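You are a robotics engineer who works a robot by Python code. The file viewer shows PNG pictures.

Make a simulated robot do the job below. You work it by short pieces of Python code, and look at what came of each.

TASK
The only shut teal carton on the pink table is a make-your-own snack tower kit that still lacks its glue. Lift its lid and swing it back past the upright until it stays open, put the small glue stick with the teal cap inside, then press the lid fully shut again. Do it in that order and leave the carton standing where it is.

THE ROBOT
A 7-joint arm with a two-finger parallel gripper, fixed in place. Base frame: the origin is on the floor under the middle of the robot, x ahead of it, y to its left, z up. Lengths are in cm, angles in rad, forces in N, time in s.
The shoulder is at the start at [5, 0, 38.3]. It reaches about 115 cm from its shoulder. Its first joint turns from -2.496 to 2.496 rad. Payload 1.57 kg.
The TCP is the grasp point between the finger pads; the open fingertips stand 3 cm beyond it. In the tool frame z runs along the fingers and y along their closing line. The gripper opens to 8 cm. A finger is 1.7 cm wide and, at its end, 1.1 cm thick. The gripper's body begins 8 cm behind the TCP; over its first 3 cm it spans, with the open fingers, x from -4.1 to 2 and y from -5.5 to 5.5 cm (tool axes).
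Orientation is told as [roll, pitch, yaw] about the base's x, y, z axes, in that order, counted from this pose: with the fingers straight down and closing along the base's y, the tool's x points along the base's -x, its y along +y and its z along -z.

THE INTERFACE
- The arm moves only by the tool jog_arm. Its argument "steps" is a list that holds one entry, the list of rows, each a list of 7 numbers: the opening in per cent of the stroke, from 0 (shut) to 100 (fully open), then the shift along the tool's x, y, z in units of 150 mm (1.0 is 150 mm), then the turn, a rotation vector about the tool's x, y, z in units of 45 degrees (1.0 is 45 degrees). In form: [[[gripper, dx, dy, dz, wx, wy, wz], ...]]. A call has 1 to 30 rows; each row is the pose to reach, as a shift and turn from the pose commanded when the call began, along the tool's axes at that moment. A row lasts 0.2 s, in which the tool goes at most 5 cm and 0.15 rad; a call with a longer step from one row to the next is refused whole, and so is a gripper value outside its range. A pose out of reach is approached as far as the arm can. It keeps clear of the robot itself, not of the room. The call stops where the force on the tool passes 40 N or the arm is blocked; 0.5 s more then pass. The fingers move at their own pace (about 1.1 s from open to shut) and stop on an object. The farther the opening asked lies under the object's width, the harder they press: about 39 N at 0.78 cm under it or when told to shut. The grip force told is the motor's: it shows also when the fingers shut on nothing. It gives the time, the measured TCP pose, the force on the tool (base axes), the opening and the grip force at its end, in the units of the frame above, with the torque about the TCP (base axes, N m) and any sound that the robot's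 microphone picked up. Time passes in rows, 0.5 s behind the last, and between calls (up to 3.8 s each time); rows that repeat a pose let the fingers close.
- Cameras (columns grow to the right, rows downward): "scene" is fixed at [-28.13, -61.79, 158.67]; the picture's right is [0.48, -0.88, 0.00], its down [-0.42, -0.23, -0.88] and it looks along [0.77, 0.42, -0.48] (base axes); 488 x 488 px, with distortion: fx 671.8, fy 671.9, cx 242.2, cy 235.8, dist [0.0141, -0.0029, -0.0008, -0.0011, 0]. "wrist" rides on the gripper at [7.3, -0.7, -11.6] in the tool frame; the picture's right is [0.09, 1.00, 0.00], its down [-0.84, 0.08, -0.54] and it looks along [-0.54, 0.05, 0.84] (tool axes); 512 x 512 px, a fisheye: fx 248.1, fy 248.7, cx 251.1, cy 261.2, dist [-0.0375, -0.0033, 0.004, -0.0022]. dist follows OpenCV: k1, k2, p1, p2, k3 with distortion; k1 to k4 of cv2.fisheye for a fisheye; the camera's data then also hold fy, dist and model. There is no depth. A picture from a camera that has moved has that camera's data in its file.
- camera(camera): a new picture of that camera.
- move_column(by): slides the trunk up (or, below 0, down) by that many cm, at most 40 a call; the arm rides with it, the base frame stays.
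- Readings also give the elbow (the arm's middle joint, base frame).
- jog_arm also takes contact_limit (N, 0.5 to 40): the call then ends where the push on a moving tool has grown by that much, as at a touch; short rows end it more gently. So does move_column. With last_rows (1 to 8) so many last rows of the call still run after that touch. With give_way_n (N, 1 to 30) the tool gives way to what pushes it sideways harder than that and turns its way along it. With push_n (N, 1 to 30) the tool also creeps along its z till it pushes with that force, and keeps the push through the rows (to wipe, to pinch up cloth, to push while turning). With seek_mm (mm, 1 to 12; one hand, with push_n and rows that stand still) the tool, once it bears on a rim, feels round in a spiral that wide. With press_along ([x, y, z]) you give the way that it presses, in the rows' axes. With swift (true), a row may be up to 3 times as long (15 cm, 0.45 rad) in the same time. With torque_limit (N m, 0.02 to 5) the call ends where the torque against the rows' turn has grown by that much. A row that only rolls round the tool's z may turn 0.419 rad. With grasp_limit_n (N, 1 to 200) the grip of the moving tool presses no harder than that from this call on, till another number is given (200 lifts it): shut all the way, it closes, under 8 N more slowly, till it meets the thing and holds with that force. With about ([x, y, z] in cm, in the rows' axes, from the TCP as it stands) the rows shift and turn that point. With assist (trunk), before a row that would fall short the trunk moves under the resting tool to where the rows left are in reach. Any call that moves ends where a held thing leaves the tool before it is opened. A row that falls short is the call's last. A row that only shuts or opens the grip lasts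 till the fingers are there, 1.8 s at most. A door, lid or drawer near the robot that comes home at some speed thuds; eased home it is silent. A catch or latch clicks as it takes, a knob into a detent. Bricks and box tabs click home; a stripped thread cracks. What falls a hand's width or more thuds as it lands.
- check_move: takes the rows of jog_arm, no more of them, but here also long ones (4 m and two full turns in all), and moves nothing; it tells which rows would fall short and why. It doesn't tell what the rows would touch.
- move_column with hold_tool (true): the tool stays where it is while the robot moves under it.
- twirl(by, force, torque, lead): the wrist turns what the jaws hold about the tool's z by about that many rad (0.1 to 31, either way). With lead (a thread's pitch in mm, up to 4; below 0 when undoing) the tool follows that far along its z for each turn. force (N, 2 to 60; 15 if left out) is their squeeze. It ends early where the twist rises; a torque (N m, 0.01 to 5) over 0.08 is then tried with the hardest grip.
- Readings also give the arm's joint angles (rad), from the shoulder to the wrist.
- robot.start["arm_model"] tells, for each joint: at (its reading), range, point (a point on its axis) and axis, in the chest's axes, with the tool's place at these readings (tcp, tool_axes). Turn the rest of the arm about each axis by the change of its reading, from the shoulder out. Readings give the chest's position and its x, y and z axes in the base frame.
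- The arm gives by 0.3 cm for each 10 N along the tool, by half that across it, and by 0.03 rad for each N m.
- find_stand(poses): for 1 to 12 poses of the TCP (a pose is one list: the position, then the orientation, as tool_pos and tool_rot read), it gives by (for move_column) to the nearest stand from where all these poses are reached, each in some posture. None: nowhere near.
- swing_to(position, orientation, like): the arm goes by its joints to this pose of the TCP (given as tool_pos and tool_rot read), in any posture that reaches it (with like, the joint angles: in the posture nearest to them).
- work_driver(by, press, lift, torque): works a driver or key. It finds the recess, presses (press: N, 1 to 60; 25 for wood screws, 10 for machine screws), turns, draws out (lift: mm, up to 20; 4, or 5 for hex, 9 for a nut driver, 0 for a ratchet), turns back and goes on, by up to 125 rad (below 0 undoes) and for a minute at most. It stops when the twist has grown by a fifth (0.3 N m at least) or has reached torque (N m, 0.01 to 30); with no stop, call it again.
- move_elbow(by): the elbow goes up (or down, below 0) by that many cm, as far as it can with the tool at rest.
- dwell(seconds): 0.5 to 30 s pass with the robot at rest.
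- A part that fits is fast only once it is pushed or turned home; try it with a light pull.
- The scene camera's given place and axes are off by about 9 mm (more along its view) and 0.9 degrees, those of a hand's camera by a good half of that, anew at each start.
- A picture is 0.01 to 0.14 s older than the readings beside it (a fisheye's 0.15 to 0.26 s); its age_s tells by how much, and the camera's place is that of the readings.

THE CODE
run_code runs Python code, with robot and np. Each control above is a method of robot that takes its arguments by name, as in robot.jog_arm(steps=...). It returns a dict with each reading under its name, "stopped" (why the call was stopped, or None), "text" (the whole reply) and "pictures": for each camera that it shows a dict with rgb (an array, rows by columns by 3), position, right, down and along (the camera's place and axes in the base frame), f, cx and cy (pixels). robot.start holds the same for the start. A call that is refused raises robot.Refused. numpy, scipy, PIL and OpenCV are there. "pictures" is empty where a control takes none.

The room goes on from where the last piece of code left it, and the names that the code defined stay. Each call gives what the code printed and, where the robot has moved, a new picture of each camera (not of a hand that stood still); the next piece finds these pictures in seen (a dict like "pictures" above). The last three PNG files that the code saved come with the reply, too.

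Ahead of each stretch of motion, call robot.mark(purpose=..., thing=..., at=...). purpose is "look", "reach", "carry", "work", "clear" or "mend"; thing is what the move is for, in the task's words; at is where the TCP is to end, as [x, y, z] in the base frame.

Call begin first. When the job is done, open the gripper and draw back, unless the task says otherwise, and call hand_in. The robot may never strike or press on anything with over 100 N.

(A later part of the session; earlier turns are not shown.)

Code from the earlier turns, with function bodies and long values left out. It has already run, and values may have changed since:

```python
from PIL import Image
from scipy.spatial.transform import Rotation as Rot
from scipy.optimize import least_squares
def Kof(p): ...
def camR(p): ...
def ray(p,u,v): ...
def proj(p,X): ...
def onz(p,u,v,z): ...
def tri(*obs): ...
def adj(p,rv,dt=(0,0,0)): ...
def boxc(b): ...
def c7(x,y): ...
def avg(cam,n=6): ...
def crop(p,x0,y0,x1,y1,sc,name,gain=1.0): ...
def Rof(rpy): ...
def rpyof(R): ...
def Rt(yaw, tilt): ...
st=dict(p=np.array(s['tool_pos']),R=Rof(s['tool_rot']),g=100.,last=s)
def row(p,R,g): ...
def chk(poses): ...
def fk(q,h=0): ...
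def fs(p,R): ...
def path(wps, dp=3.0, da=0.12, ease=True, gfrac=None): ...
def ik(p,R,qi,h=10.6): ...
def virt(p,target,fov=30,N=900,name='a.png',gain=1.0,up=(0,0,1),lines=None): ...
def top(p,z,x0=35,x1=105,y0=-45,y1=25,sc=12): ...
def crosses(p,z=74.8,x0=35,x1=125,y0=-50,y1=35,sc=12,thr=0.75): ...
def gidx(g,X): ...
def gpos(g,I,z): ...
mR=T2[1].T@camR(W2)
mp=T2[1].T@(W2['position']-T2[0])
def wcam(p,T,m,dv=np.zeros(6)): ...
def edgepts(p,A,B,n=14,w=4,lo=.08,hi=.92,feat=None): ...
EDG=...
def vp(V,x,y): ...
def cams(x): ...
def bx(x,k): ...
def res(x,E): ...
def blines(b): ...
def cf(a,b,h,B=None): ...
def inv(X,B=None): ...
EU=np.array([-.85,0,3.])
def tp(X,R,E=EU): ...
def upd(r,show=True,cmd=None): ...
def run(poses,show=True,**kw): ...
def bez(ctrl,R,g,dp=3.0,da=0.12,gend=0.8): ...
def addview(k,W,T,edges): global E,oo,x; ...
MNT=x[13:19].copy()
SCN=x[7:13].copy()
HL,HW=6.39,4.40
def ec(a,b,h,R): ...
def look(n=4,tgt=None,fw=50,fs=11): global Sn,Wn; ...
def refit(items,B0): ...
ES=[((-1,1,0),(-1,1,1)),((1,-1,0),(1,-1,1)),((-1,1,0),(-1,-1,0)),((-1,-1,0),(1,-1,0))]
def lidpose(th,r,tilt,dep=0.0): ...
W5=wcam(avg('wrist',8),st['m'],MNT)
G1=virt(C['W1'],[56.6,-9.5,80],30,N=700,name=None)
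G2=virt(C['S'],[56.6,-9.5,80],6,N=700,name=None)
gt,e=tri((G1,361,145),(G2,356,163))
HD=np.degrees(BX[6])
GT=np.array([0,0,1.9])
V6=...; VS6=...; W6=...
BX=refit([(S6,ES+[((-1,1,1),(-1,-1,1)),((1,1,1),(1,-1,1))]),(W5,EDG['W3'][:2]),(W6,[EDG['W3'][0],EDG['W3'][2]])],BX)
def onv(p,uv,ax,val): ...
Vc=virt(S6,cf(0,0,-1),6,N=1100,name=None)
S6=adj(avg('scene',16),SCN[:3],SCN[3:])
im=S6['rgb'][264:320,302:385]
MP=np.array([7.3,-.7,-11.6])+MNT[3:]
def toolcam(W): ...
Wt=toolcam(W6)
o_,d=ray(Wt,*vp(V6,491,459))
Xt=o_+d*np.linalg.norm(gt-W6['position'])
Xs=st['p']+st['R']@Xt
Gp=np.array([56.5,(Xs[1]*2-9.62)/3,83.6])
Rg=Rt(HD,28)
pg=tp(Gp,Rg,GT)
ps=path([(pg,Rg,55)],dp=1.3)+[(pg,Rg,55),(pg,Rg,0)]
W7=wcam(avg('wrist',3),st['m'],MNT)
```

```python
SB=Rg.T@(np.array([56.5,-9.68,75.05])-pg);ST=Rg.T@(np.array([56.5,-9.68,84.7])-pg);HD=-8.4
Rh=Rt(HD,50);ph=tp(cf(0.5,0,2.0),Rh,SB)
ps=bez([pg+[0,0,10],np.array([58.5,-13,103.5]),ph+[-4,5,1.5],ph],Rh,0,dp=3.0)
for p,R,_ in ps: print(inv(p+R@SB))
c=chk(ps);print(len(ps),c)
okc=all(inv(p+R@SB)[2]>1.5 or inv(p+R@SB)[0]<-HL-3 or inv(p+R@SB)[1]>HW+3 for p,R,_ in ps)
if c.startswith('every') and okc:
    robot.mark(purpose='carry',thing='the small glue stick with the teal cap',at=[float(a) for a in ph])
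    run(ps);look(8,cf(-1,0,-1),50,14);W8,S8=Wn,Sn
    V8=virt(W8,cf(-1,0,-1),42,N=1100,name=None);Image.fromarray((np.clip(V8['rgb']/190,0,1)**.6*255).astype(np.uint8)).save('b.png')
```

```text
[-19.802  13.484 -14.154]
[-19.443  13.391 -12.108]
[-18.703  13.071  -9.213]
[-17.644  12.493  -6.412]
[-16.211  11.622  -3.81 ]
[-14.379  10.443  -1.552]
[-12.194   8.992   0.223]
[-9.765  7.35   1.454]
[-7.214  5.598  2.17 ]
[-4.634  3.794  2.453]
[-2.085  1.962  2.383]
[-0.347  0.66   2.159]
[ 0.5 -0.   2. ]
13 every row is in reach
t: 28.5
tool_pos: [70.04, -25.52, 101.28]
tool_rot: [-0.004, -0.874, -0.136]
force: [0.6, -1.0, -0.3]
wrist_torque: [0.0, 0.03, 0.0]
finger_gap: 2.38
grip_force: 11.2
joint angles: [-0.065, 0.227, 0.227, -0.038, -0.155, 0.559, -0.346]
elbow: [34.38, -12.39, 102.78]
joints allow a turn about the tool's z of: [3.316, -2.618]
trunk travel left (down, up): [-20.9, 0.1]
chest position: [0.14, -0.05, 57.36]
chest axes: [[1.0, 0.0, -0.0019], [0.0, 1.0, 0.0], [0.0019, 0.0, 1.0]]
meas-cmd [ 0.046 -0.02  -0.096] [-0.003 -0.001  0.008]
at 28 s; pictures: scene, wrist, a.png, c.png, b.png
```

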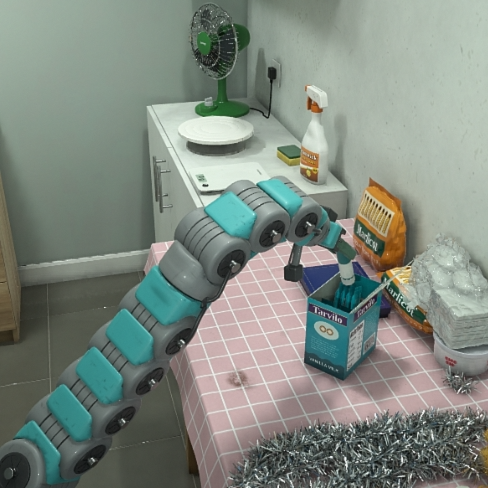

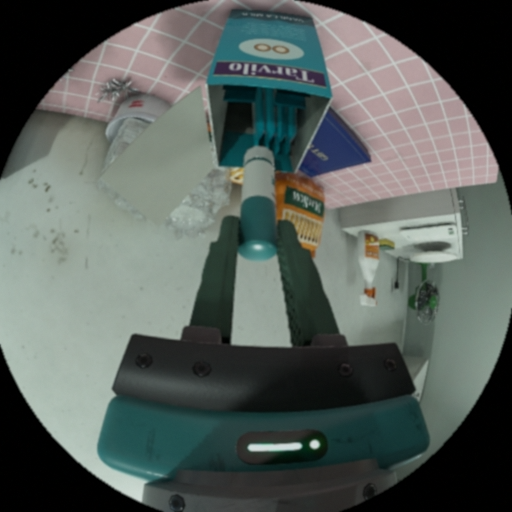

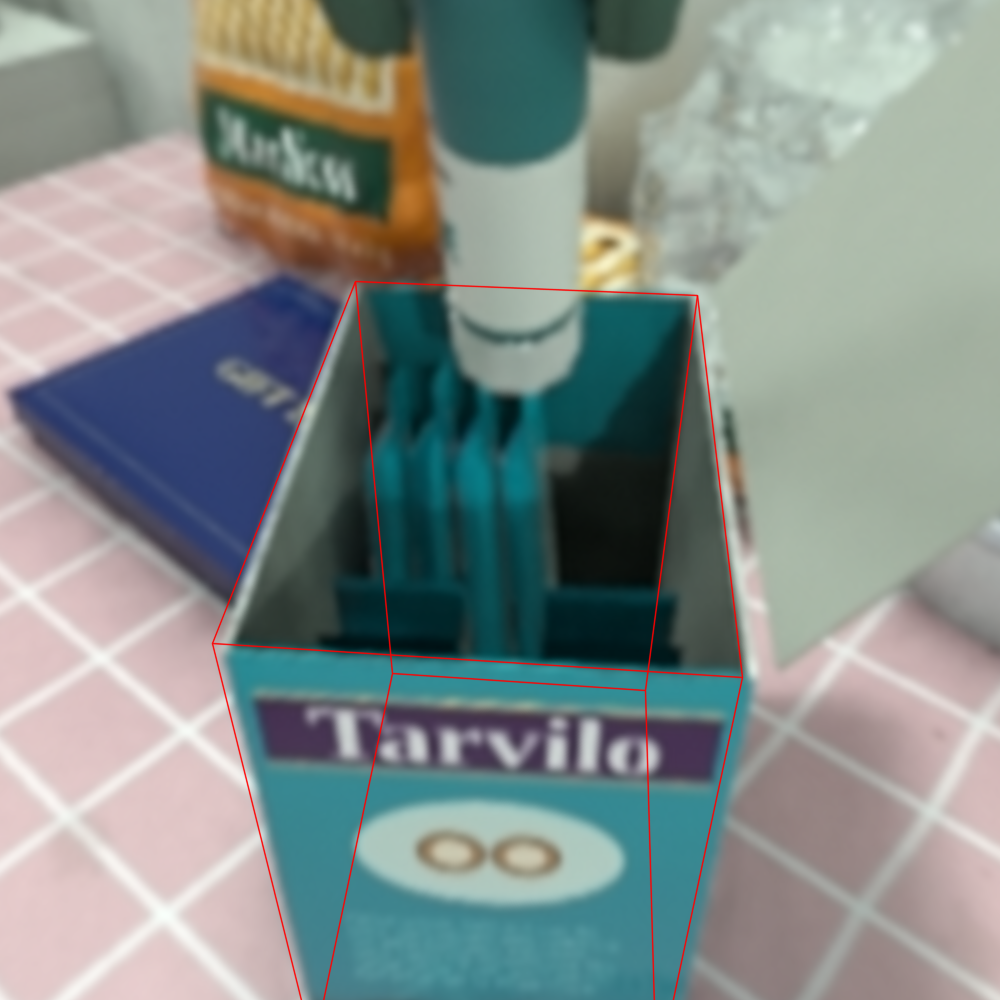

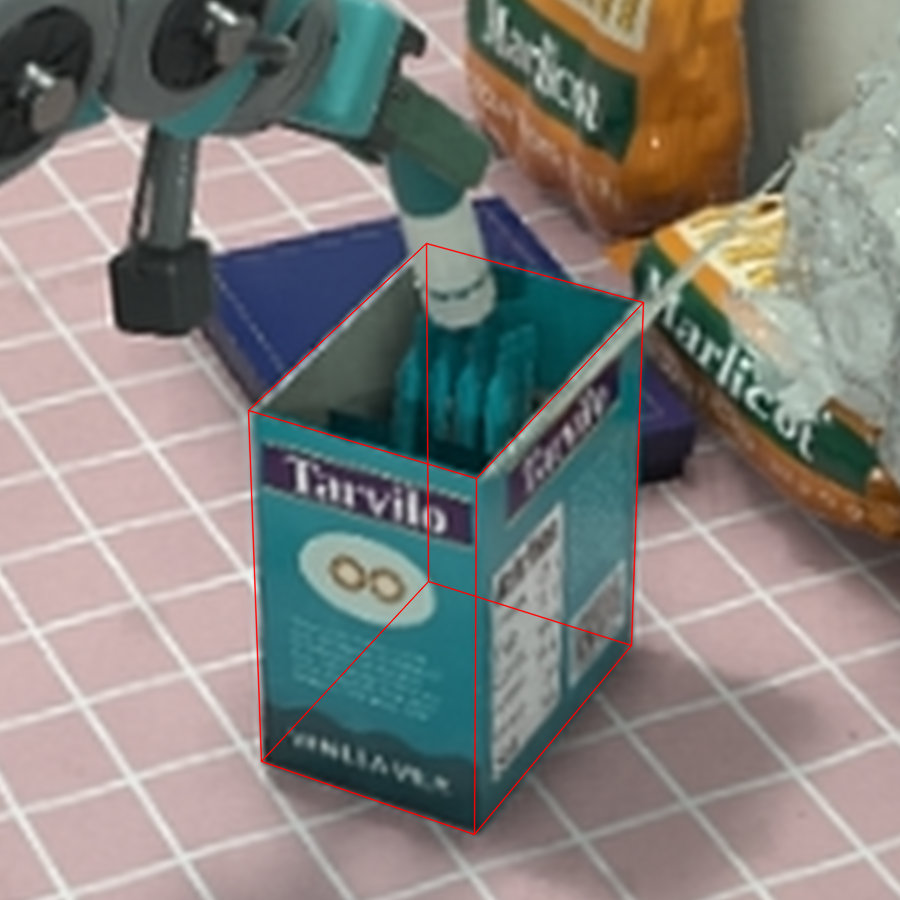

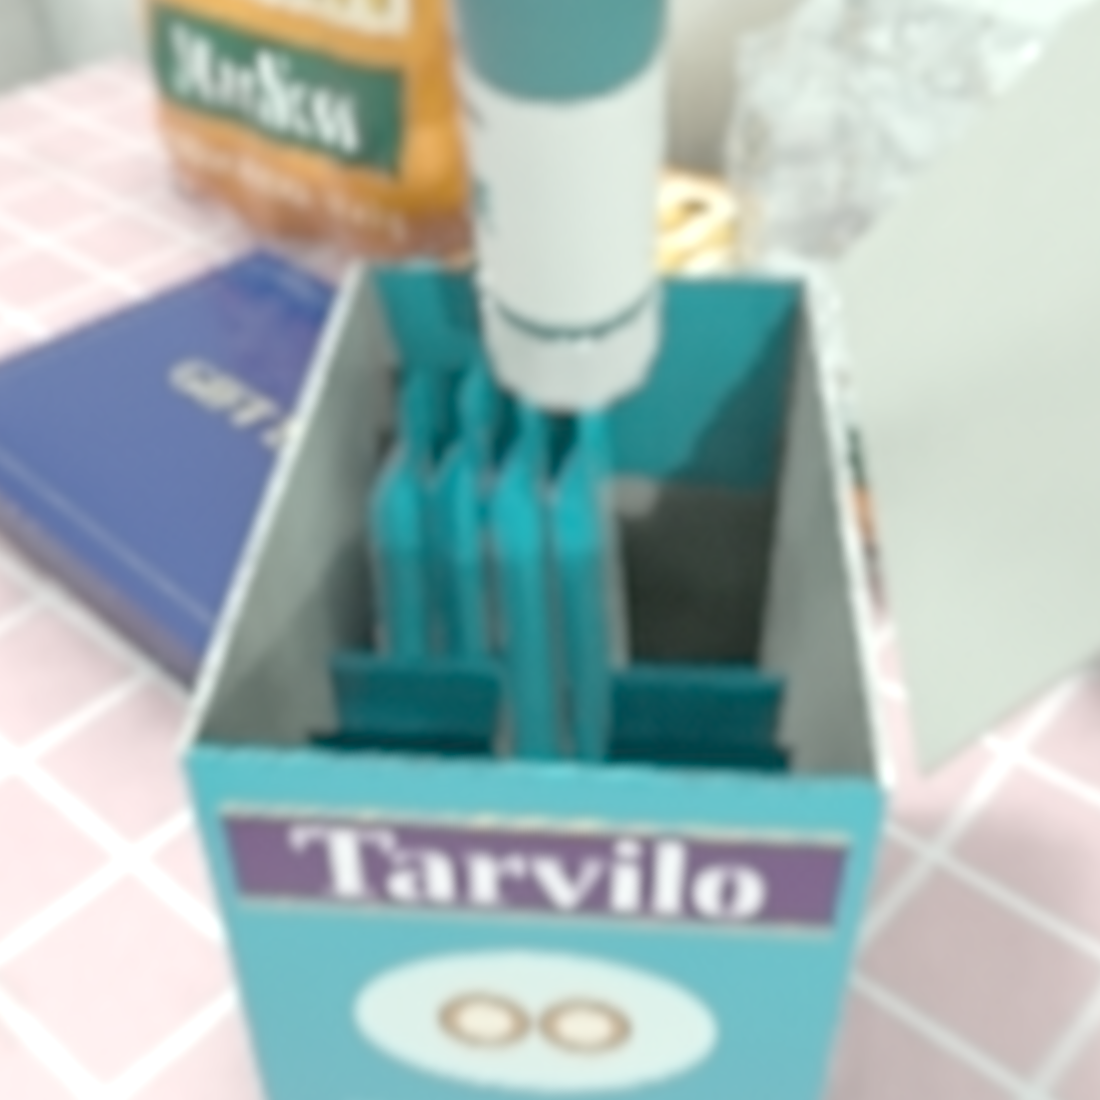

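```python
# pose of this wrist view against the carton's own rim
rim={(-1,1,1):(186,749),(-1,-1,1):(888,790),(1,1,1):(353,263),(1,-1,1):(816,280)}
BX=refit([(S8,ES+[((-1,1,1),(-1,-1,1)),((1,1,1),(1,-1,1))]),(W5,EDG['W3'][:2]),(W7,[EDG['W3'][0],EDG['W3'][2]]),(W8,[((-1,1,1),(-1,-1,1)),((-1,1,0),(-1,1,1)),((-1,-1,0),(-1,-1,1))])],BX)
Bc=boxc(BX)
for k,u in rim.items(): print(k,u,proj(V8,Bc[k])[0])
f=lambda y:np.r_[np.concatenate([(proj(adj(V8,y[:3],y[3:]),Bc[k])[0]-u)/3 for k,u in rim.items()]),y[:3]/.004,y[3:]/.2]
y=least_squares(f,np.zeros(6));print(y.x,y.fun.round(1));V8c=adj(V8,y.x[:3],y.x[3:]);print('cam',inv(V8c['position']))
for uv in[(332,652),(310,733)]:
    X,e=tri((V8c,*uv),(VS6,305,498));print(inv(X),e)
for a,b in[((592,420),(528,400)),((412,372),(422,378)),((575,520),(519,480)),((520,505),(486,470)),((403,510),(412,462))]:
    X,e=tri((V8c,*a),(VS6,*b));print('far',inv(X),e)
for h in(-1.5,-2.5):
    print(h,[onv(V8c,a,2,h) for a in[(332,652),(500,660),(612,668),(783,678),(310,733),(790,748)]])
print('stick bottom',inv(st['p']+st['R']@SB))
Vz=virt(W8,cf(-1,0,-3),26,N=1200,name=None);Image.fromarray((np.clip(Vz['rgb']/120,0,1)**.6*255).astype(np.uint8)).save('b.png')
```

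```text
carton [ 74.107 -26.179] -7.831621659444908 rms 1.3084040668740031
(-1, 1, 1) (186, 749) [178.993 746.222]
(-1, -1, 1) (888, 790) [888.745 781.321]
(1, 1, 1) (353, 263) [353.497 259.167]
(1, -1, 1) (816, 280) [810.861 273.69 ]
[-0.002  0.001  0.002 -0.006  0.04   0.125] [-0.8  0.7  0.6 -0.7  1.3  0.2 -1.  -0.2 -0.5  0.1  0.4 -0.   0.2  0.6]
cam [-18.37   -1.005  13.448]
[-2.988  3.318 -1.493] [0.05, 0.05]
[-4.808  2.83  -0.67 ] [0.51, 0.51]
far [ 2.942 -0.35  -0.891] [0.17, 0.17]
far [ 2.945  2.843 -0.55 ] [0.27, 0.27]
far [ 3.039 -0.072 -3.456] [0.01, 0.01]
far [ 3.239  1.012 -3.437] [0.09, 0.09]
far [ 3.241  3.311 -3.763] [0.15, 0.15]
-1.5 [array([-2.921,  3.307, -1.5  ]), array([-2.919,  0.761, -1.5  ]), array([-2.974, -0.921, -1.5  ]), array([-3.01 , -3.454, -1.5  ]), array([-4.59 ,  3.311, -1.5  ]), array([-4.408, -3.471, -1.5  ])]
-2.5 [array([-1.888,  3.595, -2.5  ]), array([-1.885,  0.88 , -2.5  ]), array([-1.944, -0.915, -2.5  ]), array([-1.983, -3.617, -2.5  ]), array([-3.668,  3.6  , -2.5  ]), array([-3.474, -3.636, -2.5  ])]
stick bottom [0.491 0.07  2.   ]
at 28 s; pictures: b.png
```

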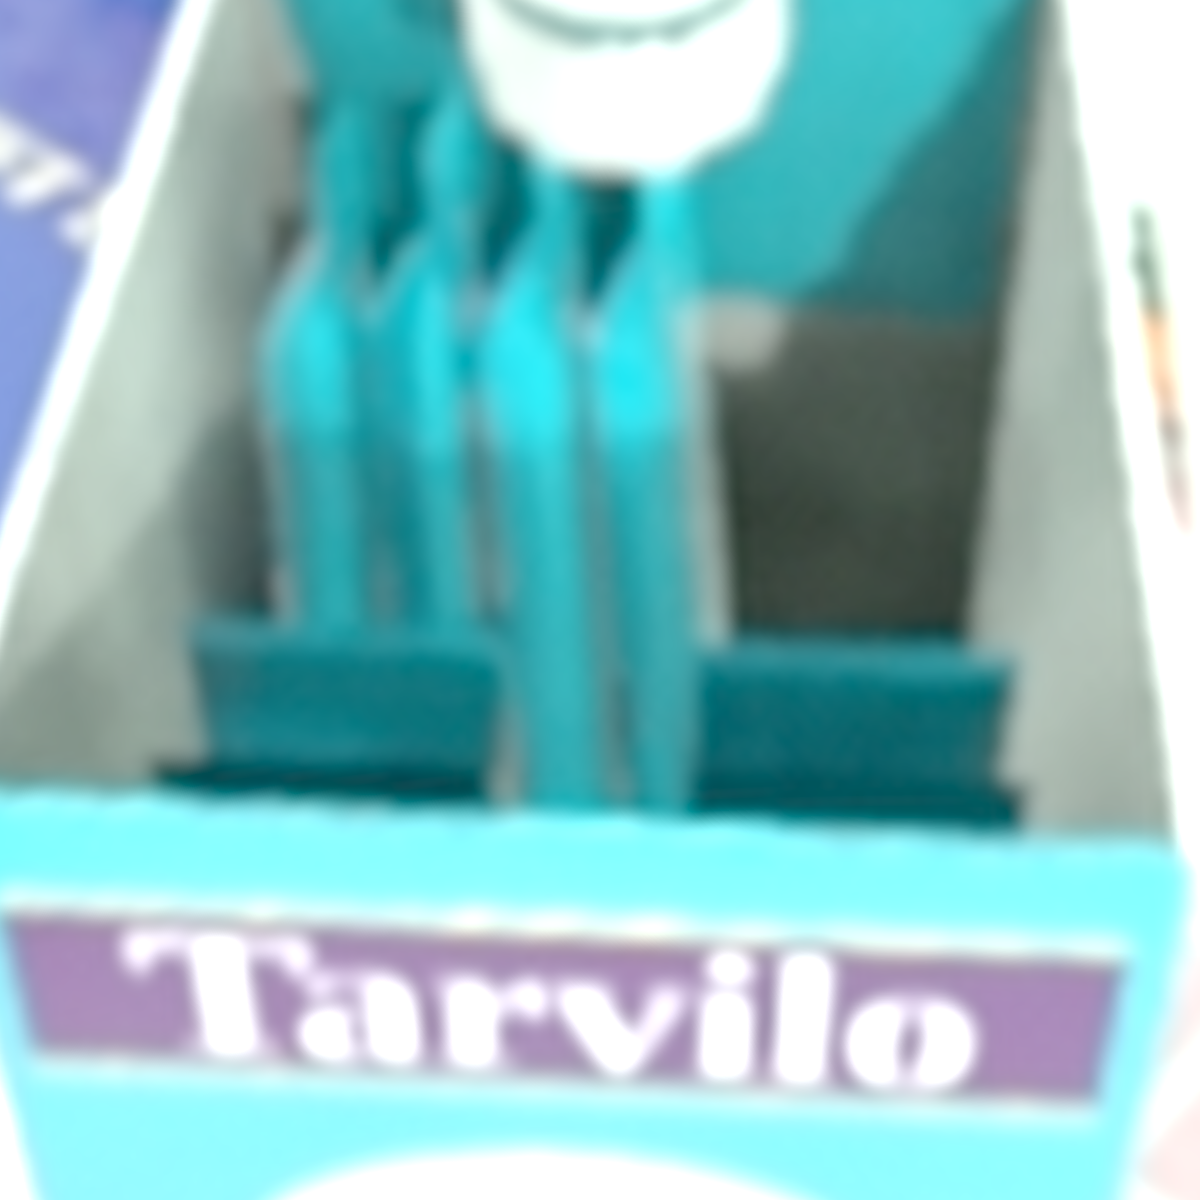

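```python
HD=-8.1
wp=[]
for u_,h,t in[(0.9,-1.5,46),(1.15,-5,41.5),(1.3,-8.5,37),(1.35,-11.5,33),(1.35,-14.1,29.5)]:
    R=Rt(HD,t);wp.append((tp(cf(u_,0.25,h),R,SB),R,0))
for p,R,_ in wp:
    a=inv(p+R@[.85,0,3]);b=inv(p+R@[.85,0,-8]);print('tipup',inv(p+R@EU),'low edge at -1.5',(a+(b-a)*(-1.5-a[2])/(b[2]-a[2]))[0].round(2),'body',inv(p+R@[2,-5.5,-8]),'cam',inv(p+R@MP))
ps=path(wp,dp=0.7);print(len(ps),chk(ps))
```

```text
tipup [-0.36   0.252  6.479] low edge at -1.5 5.46 body [-10.278  -5.202  12.07 ] cam [-16.992  -0.814  11.091]
tipup [0.52  0.249 3.053] low edge at -1.5 2.28 body [-8.929 -5.207  9.403] cam [-15.699  -0.819   8.956]
tipup [ 1.304  0.246 -0.422] low edge at -1.5 -0.01 body [-7.618 -5.212  6.648] cam [-14.402  -0.824   6.734]
tipup [ 1.917  0.243 -3.442] low edge at -1.5 -1.37 body [-6.49  -5.217  4.231] cam [-13.251  -0.829   4.792]
tipup [ 2.408  0.241 -6.092] low edge at -1.5 -2.14 body [-5.515 -5.222  2.079] cam [-12.23   -0.834   3.053]
25 would fall short: row 24, 25 (row 24: the arm can't take that pose from this posture; short by 0.4 cm and 0.017 rad; no clear posture reaches the last pose from here; it does with the tool turned by [-0.227, 0.035, -0.122] rad about the base axes; with assist the robot looks for a place from which the rows are in reach)
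at 28 s; pictures: scene, wrist
```

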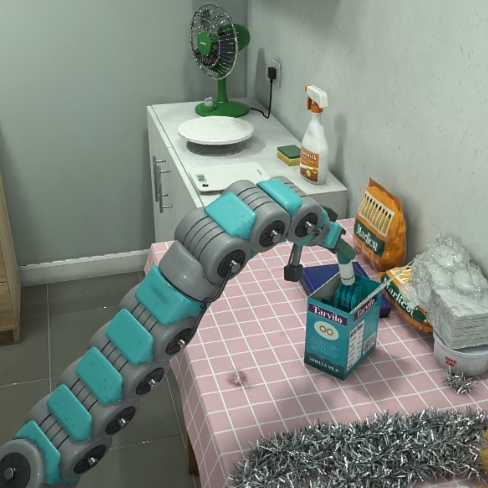

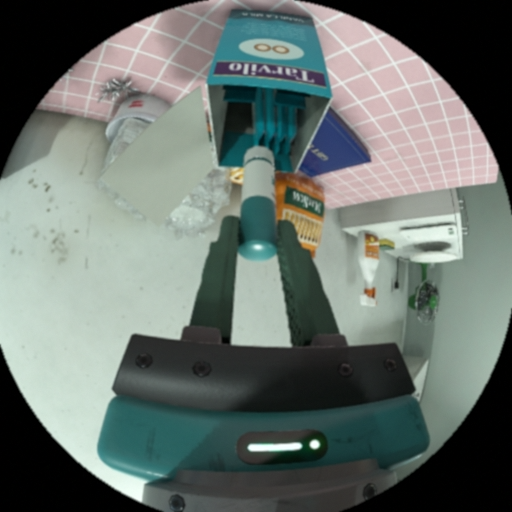

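```python
for tf in(31,32):
    wp=[]
    for u_,h,t in[(0.9,-1.5,46),(1.15,-5,42),(1.35,-8.5,38),(1.45,-11.5,34.3),(1.5,-14.0,tf)]:
        R=Rt(HD,t);wp.append((tp(cf(u_,0.25,h),R,SB),R,0))
    ps=path(wp,dp=0.7);c=chk(ps);print(tf,c)
    if c.startswith('every'): break
if c.startswith('every'):
    robot.mark(purpose='carry',thing='the small glue stick with the teal cap',at=[float(a) for a in wp[-1][0]])
    run(ps,contact_limit=4);look(5,cf(-3,0,-1),80,14);print('stick bottom',inv(st['m'][0]+st['m'][1]@SB))
```

```text
31 every row is in reach
t: 35.7
tool_pos: [74.33, -25.92, 86.29]
tool_rot: [0.004, -0.544, -0.143]
force: [-0.7, -0.2, -0.2]
wrist_torque: [0.0, -0.01, 0.01]
finger_gap: 2.37
grip_force: 11.8
joint angles: [0.269, 0.305, 0.079, -0.031, 0.052, 0.606, -0.251]
elbow: [41.66, -15.26, 97.25]
joints allow a turn about the tool's z of: [3.142, -2.793]
trunk travel left (down, up): [-20.9, 0.1]
chest position: [0.17, -0.06, 57.33]
chest axes: [[1.0, 0.0, -0.0024], [0.0, 1.0, 0.0003], [0.0024, -0.0003, 1.0]]
meas-cmd [ 0.115  0.019 -0.104] [ 0.003 -0.003  0.   ]
stick bottom [  1.641   0.319 -14.1  ]
at 36 s; pictures: scene, wrist, a.png, c.png
```

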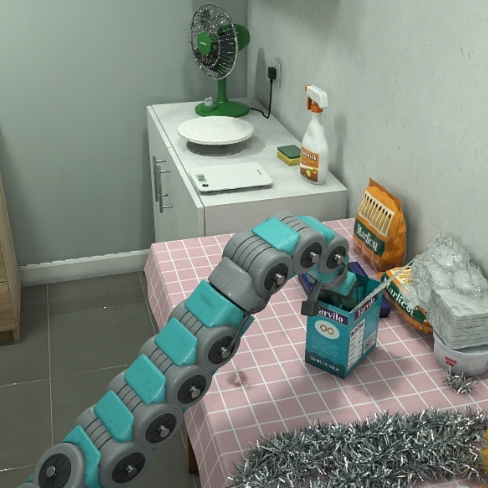

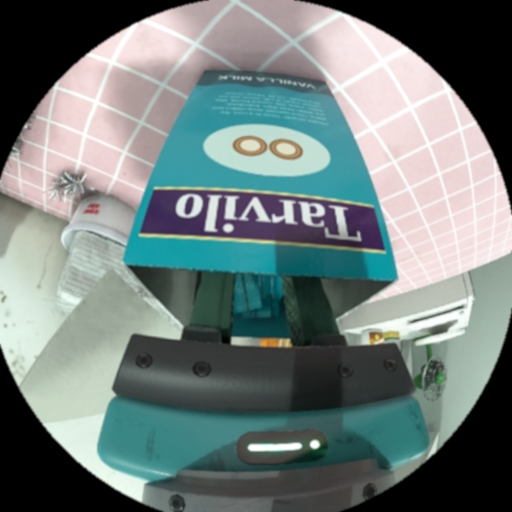

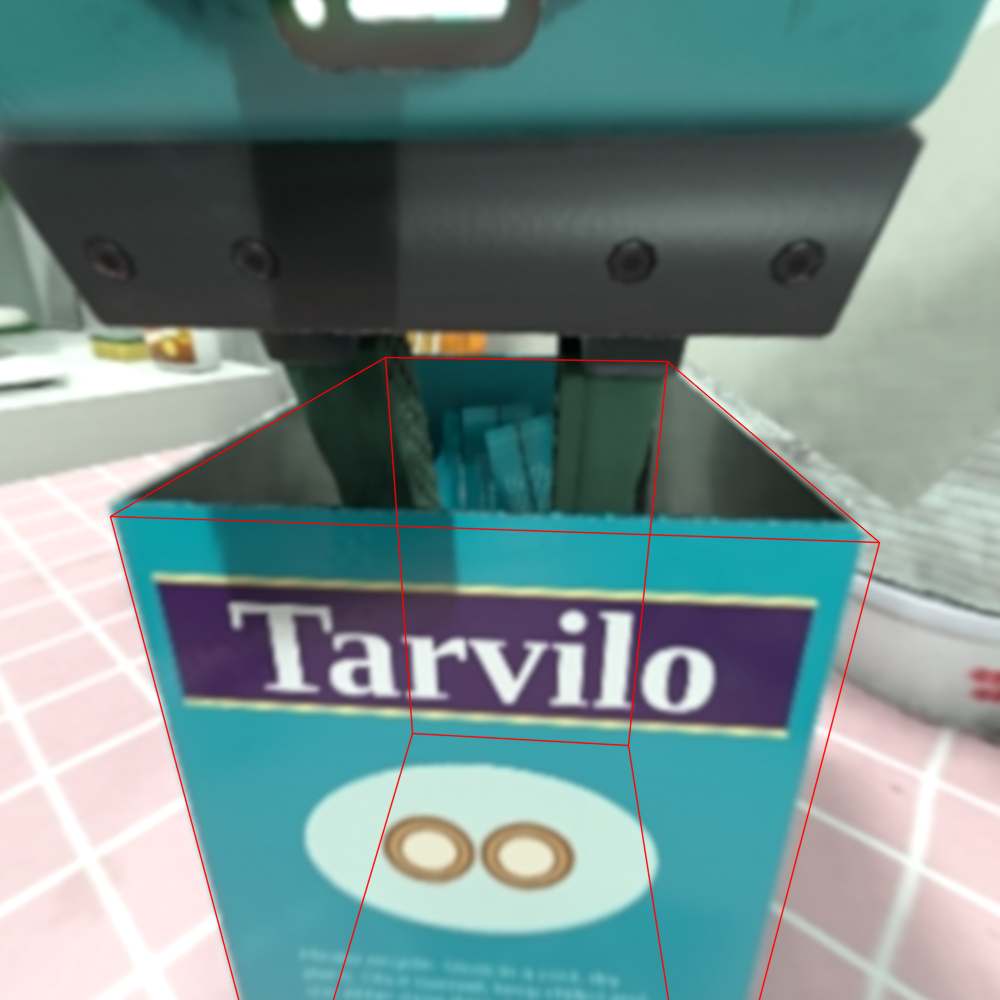

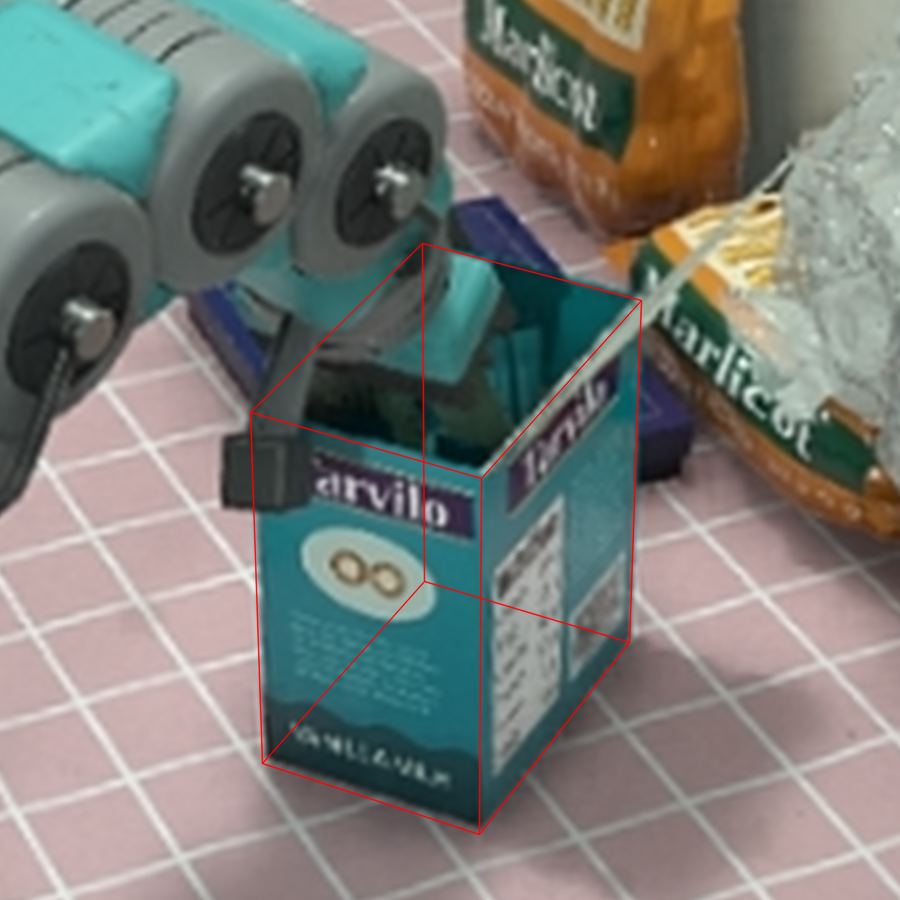

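```python
W9=wcam(avg('wrist',8),st['m'],MNT);S9=adj(avg('scene',8),SCN[:3],SCN[3:])
Va=virt(W9,cf(3,0,-1.5),24,N=900,name=None);Image.fromarray((np.clip(Va['rgb']/150,0,1)**.7*255).astype(np.uint8)).save('a.png')
Vb=virt(S9,cf(2,0,-1),6,N=700,name=None);Vb0=virt(S6,cf(2,0,-1),6,N=700,name=None)
Image.fromarray((np.clip(np.hstack([Vb0['rgb'],Vb['rgb']])/170,0,1)**.6*255).astype(np.uint8)).save('b.png')
B9=refit([(S9,ES+[((-1,1,1),(-1,-1,1))])],BX);B6=refit([(S6,ES+[((-1,1,1),(-1,-1,1))])],BX)
```

```text
carton [ 74.444 -26.164] -7.609883498218793 rms 0.5201184261099427
carton [ 74.135 -26.192] -8.024847183616295 rms 0.6150850037000626
at 36 s; pictures: a.png, b.png
```

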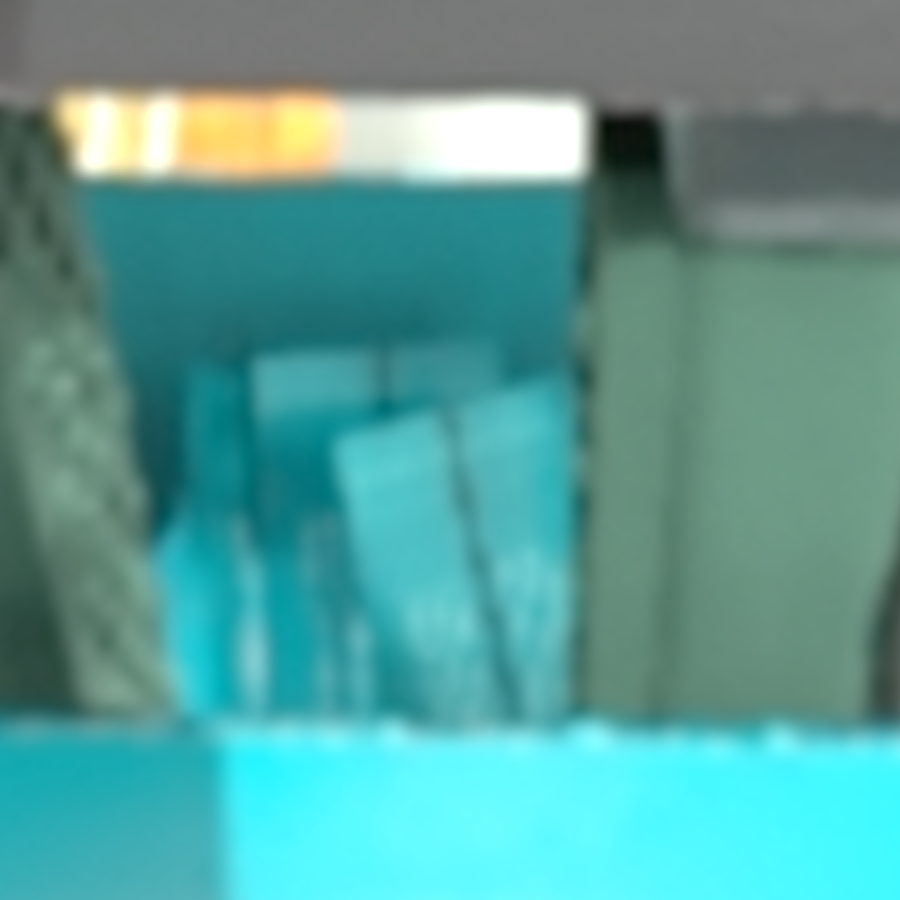

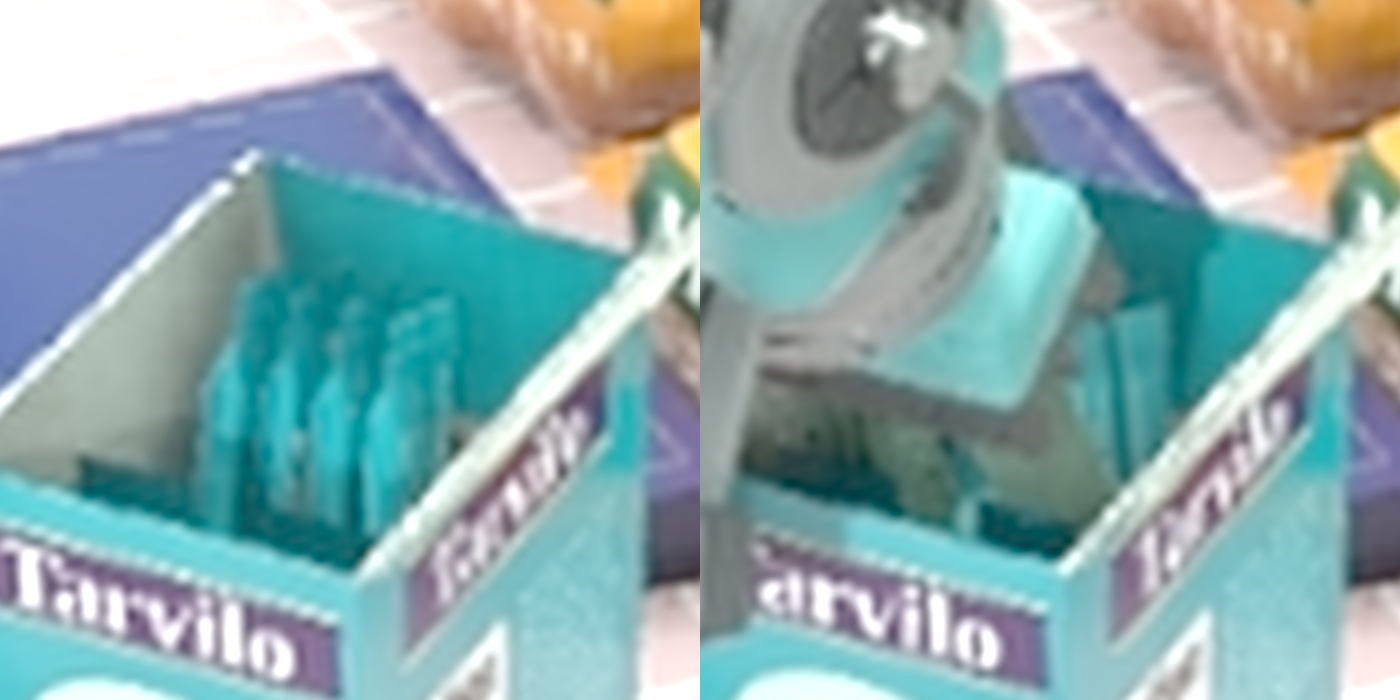

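```python
p_,R_=st['p'].copy(),st['R'].copy()
wp=[(tp(cf(u_,0.25,h),Rt(HD,t)),Rt(HD,t),42) for u_,h,t in[(1.5,-3.2,34),(0.3,0.5,38.5),(-1.3,7.5,48)]]
ps=path(wp,dp=1.4);ps=[(p,R,42) for p,R,_ in ps]
ps=[(p_,R_,42)]*2+ps
c=chk(ps);print(c,len(ps))
if c.startswith('every'):
    robot.mark(purpose='clear',thing='the small glue stick with the teal cap',at=[float(a) for a in wp[-1][0]])
    run(ps);BX=B9;look(8,cf(-1,0,-1),50,14);W10,S10=Wn,Sn
    V10=virt(W10,cf(-1,0,-1),42,N=1100,name=None);Image.fromarray((np.clip(V10['rgb']/170,0,1)**.6*255).astype(np.uint8)).save('b.png')
```

```text
every row is in reach 14
t: 39.9
tool_pos: [70.18, -25.33, 99.12]
tool_rot: [0.002, -0.84, -0.143]
force: [0.3, -0.5, 0.8]
wrist_torque: [0.02, 0.02, 0.01]
finger_gap: 3.39
grip_force: 0.0
joint angles: [0.243, 0.19, 0.105, 0.07, 0.042, 0.489, -0.279]
elbow: [32.05, -13.62, 104.87]
joints allow a turn about the tool's z of: [3.316, -2.618]
trunk travel left (down, up): [-20.9, 0.1]
chest position: [0.13, -0.06, 57.33]
chest axes: [[1.0, 0.0, -0.0017], [0.0, 1.0, 0.0001], [0.0017, -0.0001, 1.0]]
meas-cmd [0.097 0.03  0.017] [ 0.001 -0.002 -0.   ]
at 40 s; pictures: scene, wrist, a.png, c.png, b.png
```

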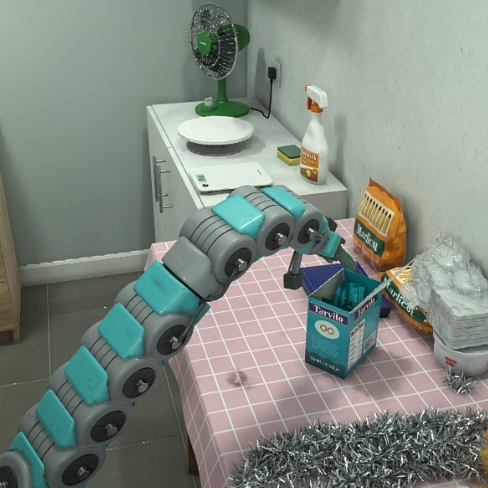

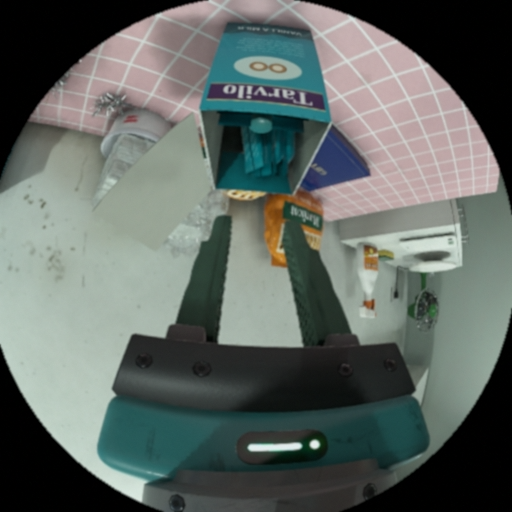

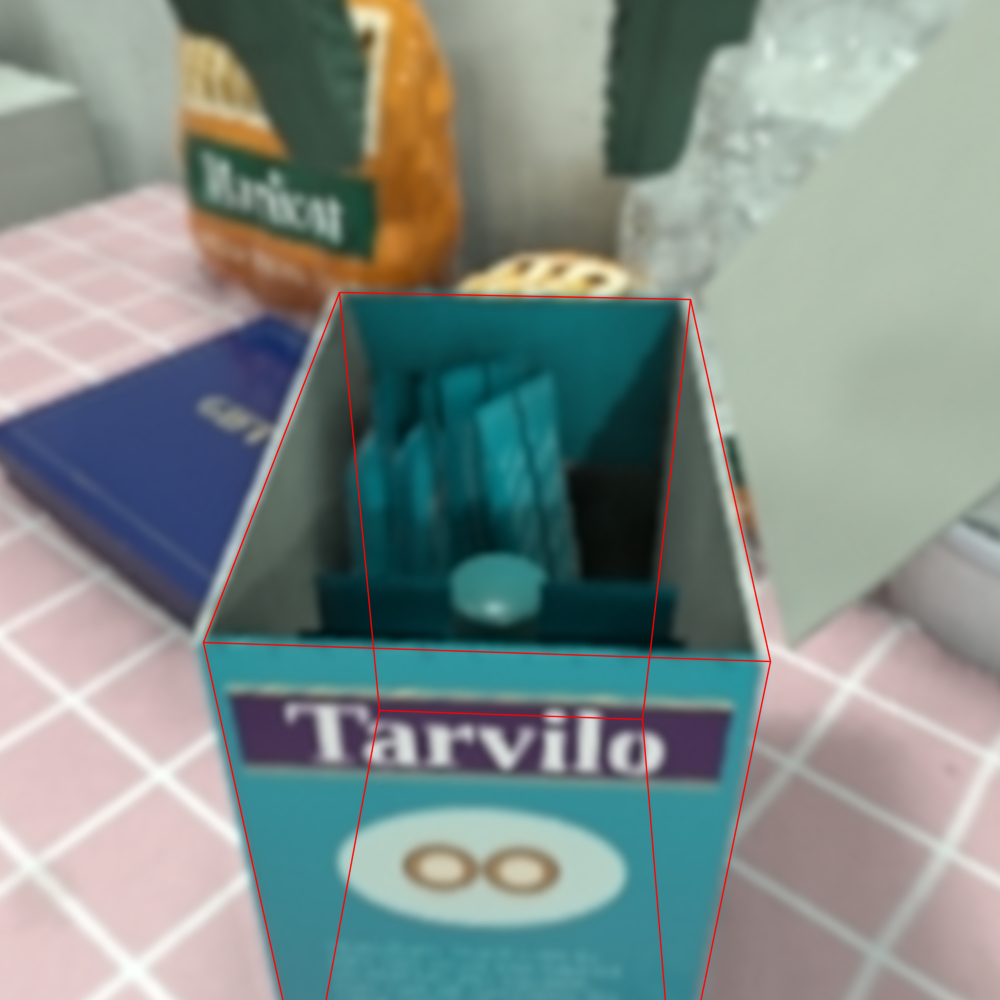

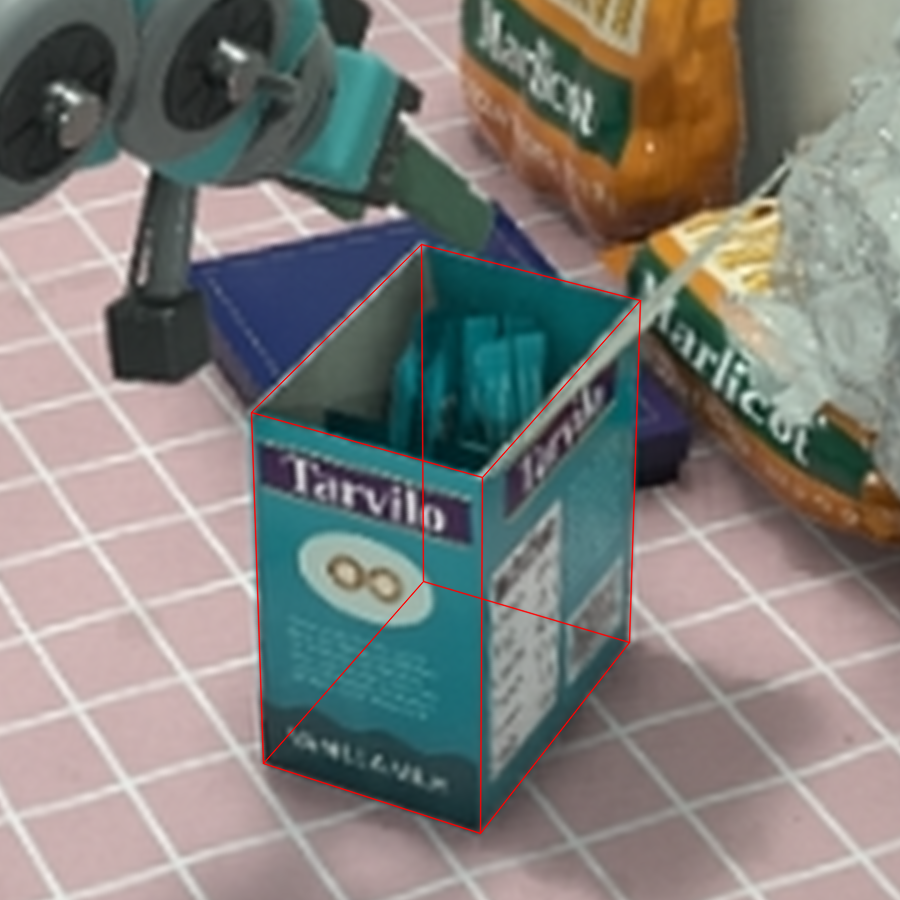

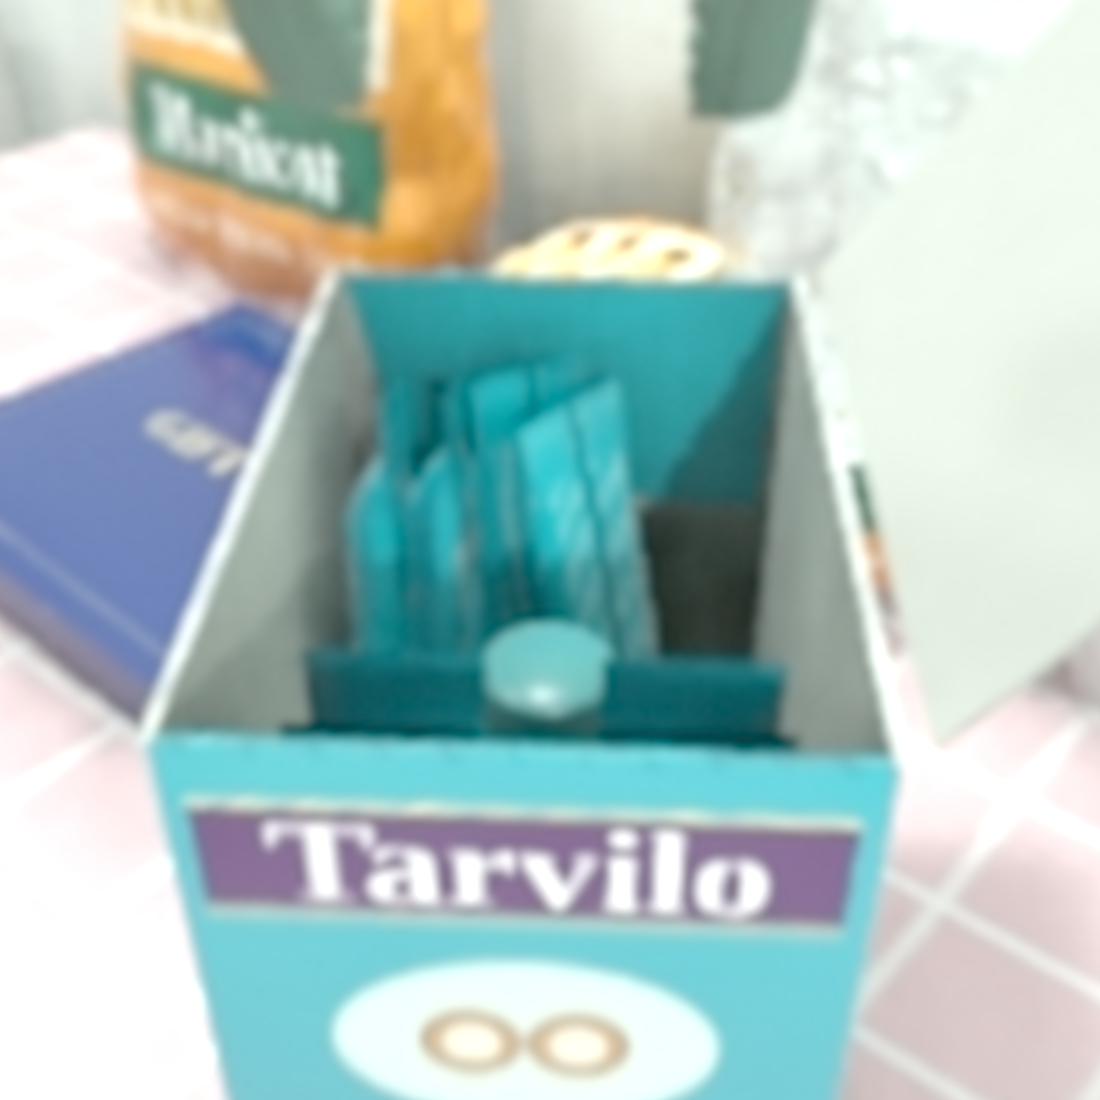

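```python
W10=wcam(avg('wrist',16),st['m'],MNT);S10=adj(avg('scene',16),SCN[:3],SCN[3:])
BX=refit([(S10,ES+[((-1,1,1),(-1,-1,1))]),(W9,[((-1,1,1),(-1,-1,1)),((-1,1,0),(-1,1,1)),((-1,-1,0),(-1,-1,1)),((-1,1,0),(-1,-1,0))])],BX)
def rimfit(V,rim):
    Bc=boxc(BX)
    f=lambda y:np.r_[np.concatenate([(proj(adj(V,y[:3],y[3:]),Bc[k])[0]-u)/3 for k,u in rim.items()]),y[:3]/.004,y[3:]/.2]
    y=least_squares(f,np.zeros(6));print(y.x,y.fun[:8].round(1));return y.x
y10=rimfit(V10,{(-1,1,1):(141,736),(-1,-1,1):(903,763),(1,1,1):(329,272),(1,-1,1):(798,279)})
W10c=adj(W10,y10[:3],y10[3:])
def enh(V,name,m=150,g=.7): Image.fromarray((np.clip(V['rgb']/m,0,1)**g*255).astype(np.uint8)).save(name)
Va=virt(W10c,cf(4,0.5,-2),16,N=1000,name=None);enh(Va,'a.png')
Vb=virt(S10,cf(4,0.5,-2),3.6,N=1000,name=None);enh(Vb,'b.png')
W8c=adj(W8,y.x[:3],y.x[3:]);Vd=virt(W8c,cf(3.7,0.5,-2),15,N=1000,name=None);enh(Vd,'c.png')
```

```text
carton [ 74.358 -26.139] -7.813136423514525 rms 2.4787426278634905
[-0.    -0.001 -0.002 -0.068 -0.06  -0.087] [ 0.1  0.5 -0.3 -0.   0.2 -0.7  0.2  0.2]
at 40 s; pictures: a.png, b.png, c.png
```

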